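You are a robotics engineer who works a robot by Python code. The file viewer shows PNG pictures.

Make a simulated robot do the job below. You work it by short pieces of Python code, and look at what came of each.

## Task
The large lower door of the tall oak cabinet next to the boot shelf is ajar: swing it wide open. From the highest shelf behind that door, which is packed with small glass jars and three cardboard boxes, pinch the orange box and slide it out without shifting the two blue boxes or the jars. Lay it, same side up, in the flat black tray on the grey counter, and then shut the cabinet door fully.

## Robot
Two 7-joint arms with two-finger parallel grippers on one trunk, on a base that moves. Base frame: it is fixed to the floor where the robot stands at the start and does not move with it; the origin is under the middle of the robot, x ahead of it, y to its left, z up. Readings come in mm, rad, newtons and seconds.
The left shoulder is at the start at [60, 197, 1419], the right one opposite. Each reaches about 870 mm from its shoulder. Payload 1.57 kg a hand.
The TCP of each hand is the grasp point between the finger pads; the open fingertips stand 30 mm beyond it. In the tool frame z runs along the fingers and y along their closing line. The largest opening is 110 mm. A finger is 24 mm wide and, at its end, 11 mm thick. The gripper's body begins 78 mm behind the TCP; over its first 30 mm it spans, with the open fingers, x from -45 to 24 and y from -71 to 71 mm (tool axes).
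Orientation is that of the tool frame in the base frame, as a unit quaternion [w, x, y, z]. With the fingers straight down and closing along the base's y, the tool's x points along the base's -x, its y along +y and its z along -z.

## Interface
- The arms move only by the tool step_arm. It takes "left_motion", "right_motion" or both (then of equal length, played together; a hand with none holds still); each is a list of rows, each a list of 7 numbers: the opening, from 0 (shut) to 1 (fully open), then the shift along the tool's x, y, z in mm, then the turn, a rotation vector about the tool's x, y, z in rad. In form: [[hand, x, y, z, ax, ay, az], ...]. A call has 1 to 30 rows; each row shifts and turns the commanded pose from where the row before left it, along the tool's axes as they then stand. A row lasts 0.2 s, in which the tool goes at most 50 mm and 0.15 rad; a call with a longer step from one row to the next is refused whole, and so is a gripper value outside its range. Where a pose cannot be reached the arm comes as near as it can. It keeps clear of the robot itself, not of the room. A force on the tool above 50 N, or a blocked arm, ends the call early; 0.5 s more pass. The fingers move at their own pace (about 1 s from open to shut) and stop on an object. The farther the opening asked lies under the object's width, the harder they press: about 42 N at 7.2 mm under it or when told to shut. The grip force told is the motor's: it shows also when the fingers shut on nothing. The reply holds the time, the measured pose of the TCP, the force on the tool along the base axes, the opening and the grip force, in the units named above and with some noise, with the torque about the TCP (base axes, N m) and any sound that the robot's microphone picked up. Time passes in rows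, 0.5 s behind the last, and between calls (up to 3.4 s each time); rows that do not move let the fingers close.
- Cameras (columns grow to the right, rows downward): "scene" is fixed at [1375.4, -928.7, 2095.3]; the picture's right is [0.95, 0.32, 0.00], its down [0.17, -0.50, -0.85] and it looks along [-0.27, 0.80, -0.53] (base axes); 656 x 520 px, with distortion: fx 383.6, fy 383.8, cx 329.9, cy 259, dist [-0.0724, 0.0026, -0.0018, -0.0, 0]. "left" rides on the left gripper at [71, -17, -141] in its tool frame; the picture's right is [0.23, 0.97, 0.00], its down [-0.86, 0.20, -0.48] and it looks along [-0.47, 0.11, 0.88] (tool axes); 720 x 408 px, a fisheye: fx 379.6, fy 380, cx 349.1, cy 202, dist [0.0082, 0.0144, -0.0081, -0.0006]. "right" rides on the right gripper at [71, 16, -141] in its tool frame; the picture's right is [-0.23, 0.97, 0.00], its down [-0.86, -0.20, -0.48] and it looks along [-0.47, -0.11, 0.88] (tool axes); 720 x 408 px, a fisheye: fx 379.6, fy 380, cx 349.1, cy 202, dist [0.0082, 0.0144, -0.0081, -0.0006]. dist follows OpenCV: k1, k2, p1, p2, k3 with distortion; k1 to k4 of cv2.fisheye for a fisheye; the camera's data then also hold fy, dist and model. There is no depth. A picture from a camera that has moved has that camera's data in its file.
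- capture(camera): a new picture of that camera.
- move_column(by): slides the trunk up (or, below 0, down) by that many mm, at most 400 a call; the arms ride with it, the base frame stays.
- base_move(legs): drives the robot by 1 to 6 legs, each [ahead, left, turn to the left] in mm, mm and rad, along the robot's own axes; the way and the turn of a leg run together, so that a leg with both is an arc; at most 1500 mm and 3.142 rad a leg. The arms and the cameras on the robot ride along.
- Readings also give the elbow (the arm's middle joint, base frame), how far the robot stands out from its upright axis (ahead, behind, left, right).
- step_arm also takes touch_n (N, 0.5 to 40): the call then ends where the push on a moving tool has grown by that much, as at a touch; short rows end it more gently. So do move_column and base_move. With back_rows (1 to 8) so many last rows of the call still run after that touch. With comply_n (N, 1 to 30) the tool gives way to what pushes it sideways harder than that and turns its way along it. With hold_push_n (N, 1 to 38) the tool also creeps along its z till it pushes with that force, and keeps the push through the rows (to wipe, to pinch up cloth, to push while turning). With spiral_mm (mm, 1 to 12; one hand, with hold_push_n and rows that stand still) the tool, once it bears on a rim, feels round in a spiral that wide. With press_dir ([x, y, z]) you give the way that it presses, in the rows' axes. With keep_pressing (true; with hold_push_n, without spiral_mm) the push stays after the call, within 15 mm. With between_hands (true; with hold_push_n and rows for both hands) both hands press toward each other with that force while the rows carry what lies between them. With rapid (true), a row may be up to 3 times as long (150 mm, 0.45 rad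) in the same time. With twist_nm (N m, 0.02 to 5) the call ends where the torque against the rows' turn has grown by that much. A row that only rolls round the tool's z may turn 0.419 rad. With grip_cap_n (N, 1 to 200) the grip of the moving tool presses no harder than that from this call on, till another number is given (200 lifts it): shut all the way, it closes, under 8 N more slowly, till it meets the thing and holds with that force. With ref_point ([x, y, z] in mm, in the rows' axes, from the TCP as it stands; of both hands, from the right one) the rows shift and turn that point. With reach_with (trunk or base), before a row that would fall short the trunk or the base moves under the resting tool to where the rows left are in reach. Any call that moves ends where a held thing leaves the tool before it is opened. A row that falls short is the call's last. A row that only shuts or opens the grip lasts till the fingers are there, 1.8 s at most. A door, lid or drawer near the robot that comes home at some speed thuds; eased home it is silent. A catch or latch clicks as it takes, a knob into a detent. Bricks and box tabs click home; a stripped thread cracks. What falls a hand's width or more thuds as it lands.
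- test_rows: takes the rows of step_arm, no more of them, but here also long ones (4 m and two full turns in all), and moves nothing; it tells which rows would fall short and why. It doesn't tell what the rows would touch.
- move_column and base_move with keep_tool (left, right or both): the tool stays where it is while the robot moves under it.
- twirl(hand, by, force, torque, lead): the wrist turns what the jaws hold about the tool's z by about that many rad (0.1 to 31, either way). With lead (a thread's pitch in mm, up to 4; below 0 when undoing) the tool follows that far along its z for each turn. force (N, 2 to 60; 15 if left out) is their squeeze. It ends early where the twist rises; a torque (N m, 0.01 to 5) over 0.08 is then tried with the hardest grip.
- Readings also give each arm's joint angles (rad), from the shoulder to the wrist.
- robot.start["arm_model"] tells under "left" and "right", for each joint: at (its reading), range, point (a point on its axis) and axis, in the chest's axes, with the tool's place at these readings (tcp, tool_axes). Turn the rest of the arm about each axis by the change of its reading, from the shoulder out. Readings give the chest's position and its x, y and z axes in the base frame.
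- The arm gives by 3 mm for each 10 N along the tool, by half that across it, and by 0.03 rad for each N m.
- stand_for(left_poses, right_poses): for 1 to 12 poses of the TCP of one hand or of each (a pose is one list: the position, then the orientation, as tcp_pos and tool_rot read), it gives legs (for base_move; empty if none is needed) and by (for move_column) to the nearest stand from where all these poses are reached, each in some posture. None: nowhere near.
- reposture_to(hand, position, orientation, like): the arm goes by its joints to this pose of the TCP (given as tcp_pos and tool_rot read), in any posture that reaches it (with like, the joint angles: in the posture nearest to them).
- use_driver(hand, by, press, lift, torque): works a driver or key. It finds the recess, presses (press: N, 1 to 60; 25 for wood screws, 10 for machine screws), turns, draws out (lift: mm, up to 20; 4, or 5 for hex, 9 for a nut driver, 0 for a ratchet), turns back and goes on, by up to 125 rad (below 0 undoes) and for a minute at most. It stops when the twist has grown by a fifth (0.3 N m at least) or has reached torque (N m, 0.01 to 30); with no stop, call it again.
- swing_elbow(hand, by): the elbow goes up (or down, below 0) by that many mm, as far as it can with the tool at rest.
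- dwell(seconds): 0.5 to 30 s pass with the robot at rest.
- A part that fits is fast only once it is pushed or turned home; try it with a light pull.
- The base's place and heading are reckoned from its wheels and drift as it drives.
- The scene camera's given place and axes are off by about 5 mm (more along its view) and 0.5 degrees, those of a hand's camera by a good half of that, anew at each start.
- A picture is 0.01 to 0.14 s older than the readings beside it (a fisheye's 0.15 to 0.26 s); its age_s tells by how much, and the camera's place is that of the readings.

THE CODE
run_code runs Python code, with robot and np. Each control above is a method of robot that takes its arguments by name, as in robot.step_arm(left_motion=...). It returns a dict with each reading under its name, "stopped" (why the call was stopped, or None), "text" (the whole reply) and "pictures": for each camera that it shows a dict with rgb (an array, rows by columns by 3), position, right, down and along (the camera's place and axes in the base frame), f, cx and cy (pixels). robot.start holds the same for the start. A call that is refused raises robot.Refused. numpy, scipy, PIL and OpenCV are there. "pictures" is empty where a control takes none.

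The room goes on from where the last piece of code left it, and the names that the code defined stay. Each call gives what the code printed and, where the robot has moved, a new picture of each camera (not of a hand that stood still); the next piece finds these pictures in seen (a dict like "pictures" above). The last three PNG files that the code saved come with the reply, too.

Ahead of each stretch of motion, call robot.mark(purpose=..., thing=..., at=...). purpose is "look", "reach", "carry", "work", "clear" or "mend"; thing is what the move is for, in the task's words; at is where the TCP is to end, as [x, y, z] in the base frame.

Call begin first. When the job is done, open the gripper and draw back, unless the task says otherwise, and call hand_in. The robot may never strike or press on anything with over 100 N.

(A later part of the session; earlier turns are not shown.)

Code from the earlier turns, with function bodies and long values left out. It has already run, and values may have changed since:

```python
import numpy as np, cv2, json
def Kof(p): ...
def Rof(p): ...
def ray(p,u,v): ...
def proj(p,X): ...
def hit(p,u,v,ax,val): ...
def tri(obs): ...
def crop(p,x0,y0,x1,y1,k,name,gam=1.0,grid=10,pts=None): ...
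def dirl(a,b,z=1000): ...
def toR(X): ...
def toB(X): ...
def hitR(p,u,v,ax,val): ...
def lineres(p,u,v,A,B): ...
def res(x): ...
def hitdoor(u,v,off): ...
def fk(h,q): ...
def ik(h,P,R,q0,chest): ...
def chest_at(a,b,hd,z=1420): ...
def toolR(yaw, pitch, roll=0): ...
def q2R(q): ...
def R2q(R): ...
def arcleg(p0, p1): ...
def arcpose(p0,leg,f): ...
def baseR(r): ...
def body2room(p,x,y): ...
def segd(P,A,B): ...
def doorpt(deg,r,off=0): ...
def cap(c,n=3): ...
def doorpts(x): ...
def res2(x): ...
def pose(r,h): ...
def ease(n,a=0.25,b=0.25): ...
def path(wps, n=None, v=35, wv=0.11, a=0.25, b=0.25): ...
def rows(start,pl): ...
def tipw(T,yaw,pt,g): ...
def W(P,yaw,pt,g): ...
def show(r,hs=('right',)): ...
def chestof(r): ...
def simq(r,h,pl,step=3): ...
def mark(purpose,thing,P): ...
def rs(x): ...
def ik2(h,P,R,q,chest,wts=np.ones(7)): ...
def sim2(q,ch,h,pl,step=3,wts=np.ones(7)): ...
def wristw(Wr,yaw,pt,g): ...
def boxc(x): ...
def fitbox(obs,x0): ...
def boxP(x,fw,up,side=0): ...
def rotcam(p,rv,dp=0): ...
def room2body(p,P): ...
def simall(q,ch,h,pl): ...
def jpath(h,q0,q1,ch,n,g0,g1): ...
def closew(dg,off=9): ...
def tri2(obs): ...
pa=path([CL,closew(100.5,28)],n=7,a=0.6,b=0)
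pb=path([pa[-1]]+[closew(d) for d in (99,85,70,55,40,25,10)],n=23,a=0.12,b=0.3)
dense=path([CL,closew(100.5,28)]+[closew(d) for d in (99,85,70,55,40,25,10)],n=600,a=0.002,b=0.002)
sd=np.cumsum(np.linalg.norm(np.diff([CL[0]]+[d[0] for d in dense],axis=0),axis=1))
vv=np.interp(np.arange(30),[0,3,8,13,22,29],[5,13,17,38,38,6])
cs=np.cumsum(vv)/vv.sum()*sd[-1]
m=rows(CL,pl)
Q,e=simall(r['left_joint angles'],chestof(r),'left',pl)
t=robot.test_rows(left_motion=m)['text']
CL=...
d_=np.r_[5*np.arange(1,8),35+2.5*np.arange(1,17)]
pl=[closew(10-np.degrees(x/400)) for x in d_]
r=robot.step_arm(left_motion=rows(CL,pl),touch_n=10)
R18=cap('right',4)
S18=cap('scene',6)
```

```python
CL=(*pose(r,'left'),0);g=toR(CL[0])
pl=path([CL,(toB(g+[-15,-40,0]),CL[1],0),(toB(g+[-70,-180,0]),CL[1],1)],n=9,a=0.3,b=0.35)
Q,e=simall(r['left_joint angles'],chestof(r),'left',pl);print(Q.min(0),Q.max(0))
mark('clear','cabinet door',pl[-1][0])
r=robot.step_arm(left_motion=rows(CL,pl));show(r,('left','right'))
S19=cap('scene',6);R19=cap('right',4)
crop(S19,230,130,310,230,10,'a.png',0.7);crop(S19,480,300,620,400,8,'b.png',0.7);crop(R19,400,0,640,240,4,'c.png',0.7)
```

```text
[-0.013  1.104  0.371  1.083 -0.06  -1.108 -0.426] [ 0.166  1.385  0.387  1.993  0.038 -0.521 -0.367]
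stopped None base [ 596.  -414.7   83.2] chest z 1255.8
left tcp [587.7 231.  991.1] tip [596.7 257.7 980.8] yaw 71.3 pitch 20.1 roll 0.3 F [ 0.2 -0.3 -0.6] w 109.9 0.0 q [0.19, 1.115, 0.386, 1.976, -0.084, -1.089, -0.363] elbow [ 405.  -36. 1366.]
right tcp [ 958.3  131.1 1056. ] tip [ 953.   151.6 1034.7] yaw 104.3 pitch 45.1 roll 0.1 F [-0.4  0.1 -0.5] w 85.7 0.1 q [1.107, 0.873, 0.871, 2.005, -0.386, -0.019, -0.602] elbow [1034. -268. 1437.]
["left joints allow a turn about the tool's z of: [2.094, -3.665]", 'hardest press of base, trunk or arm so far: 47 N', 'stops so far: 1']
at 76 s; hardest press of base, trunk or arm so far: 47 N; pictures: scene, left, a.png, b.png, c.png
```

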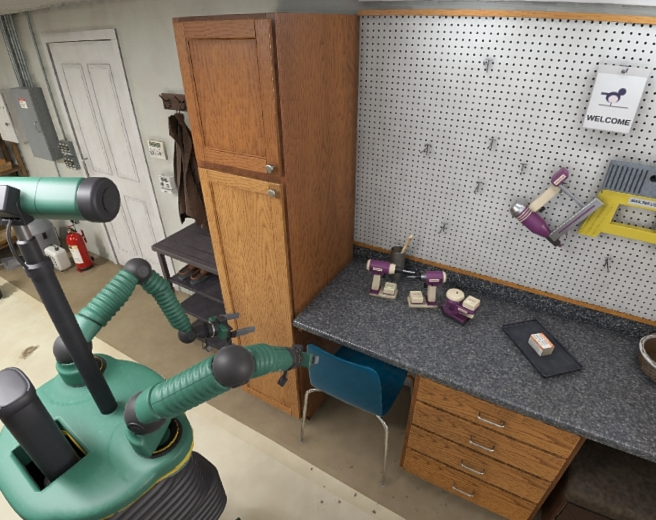

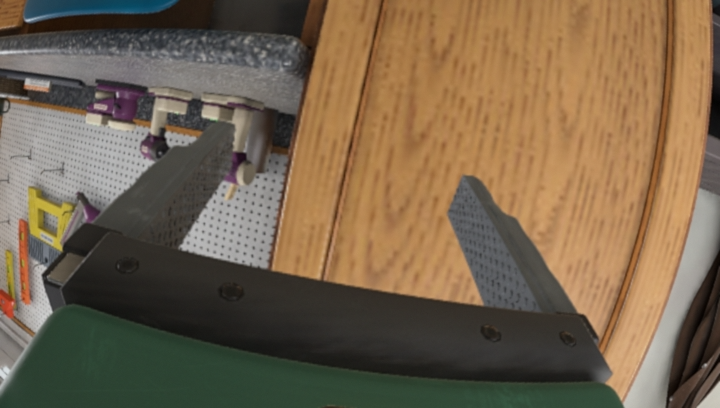

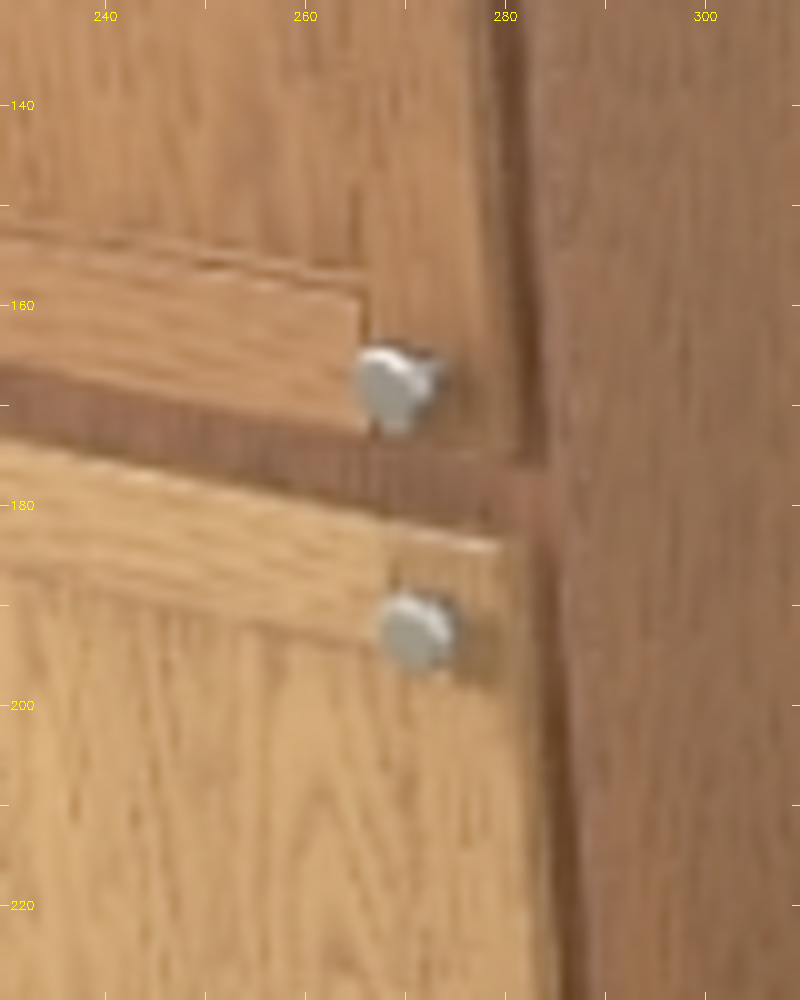

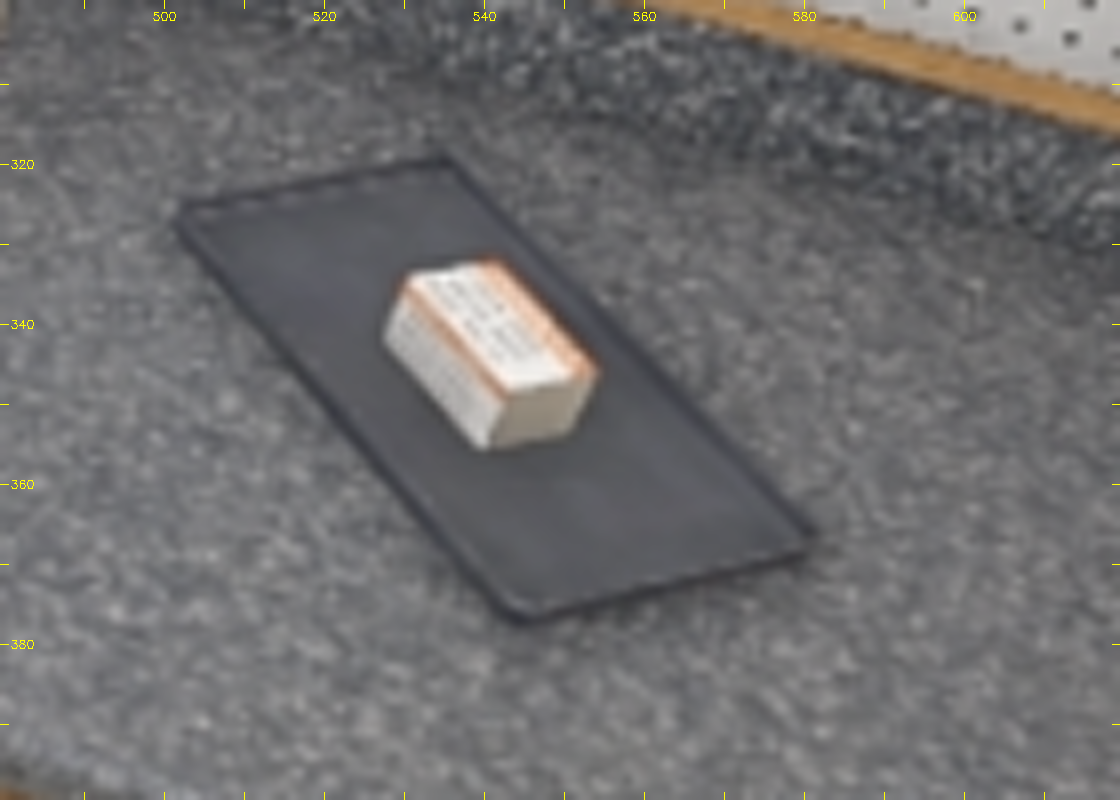

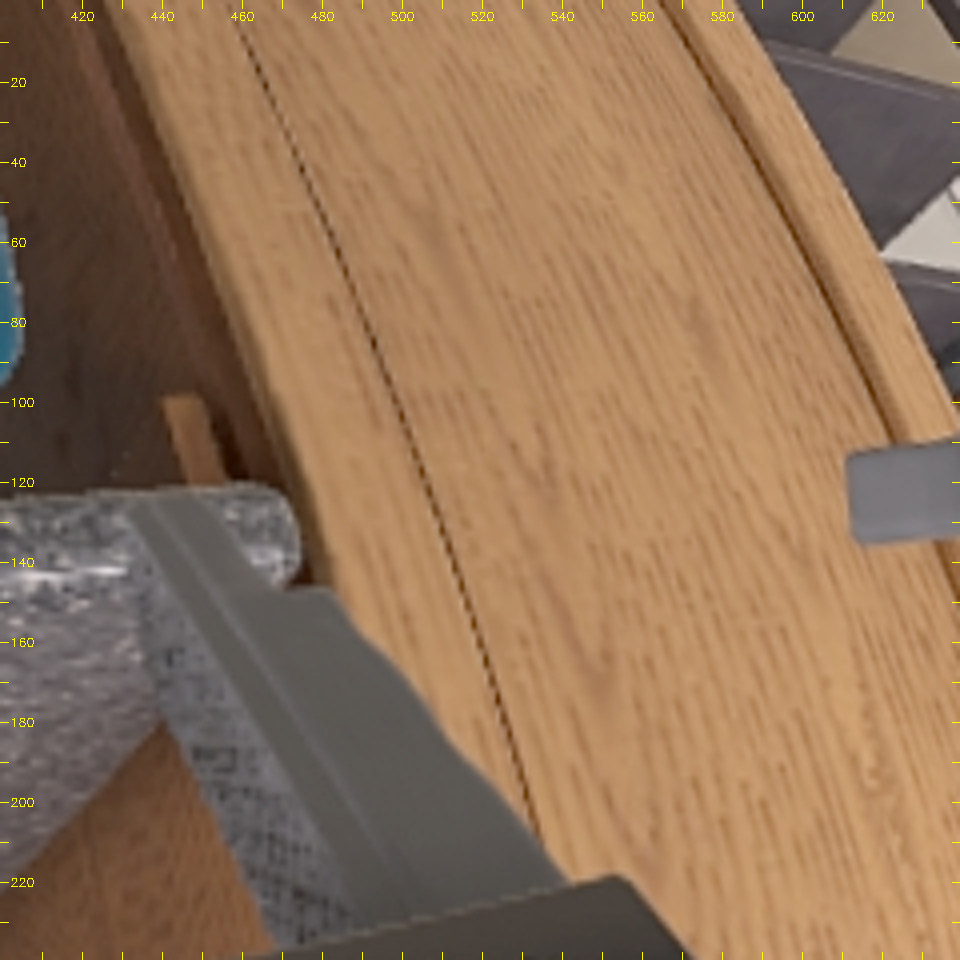

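Request:
hand_in()

```text
Handed in.
```

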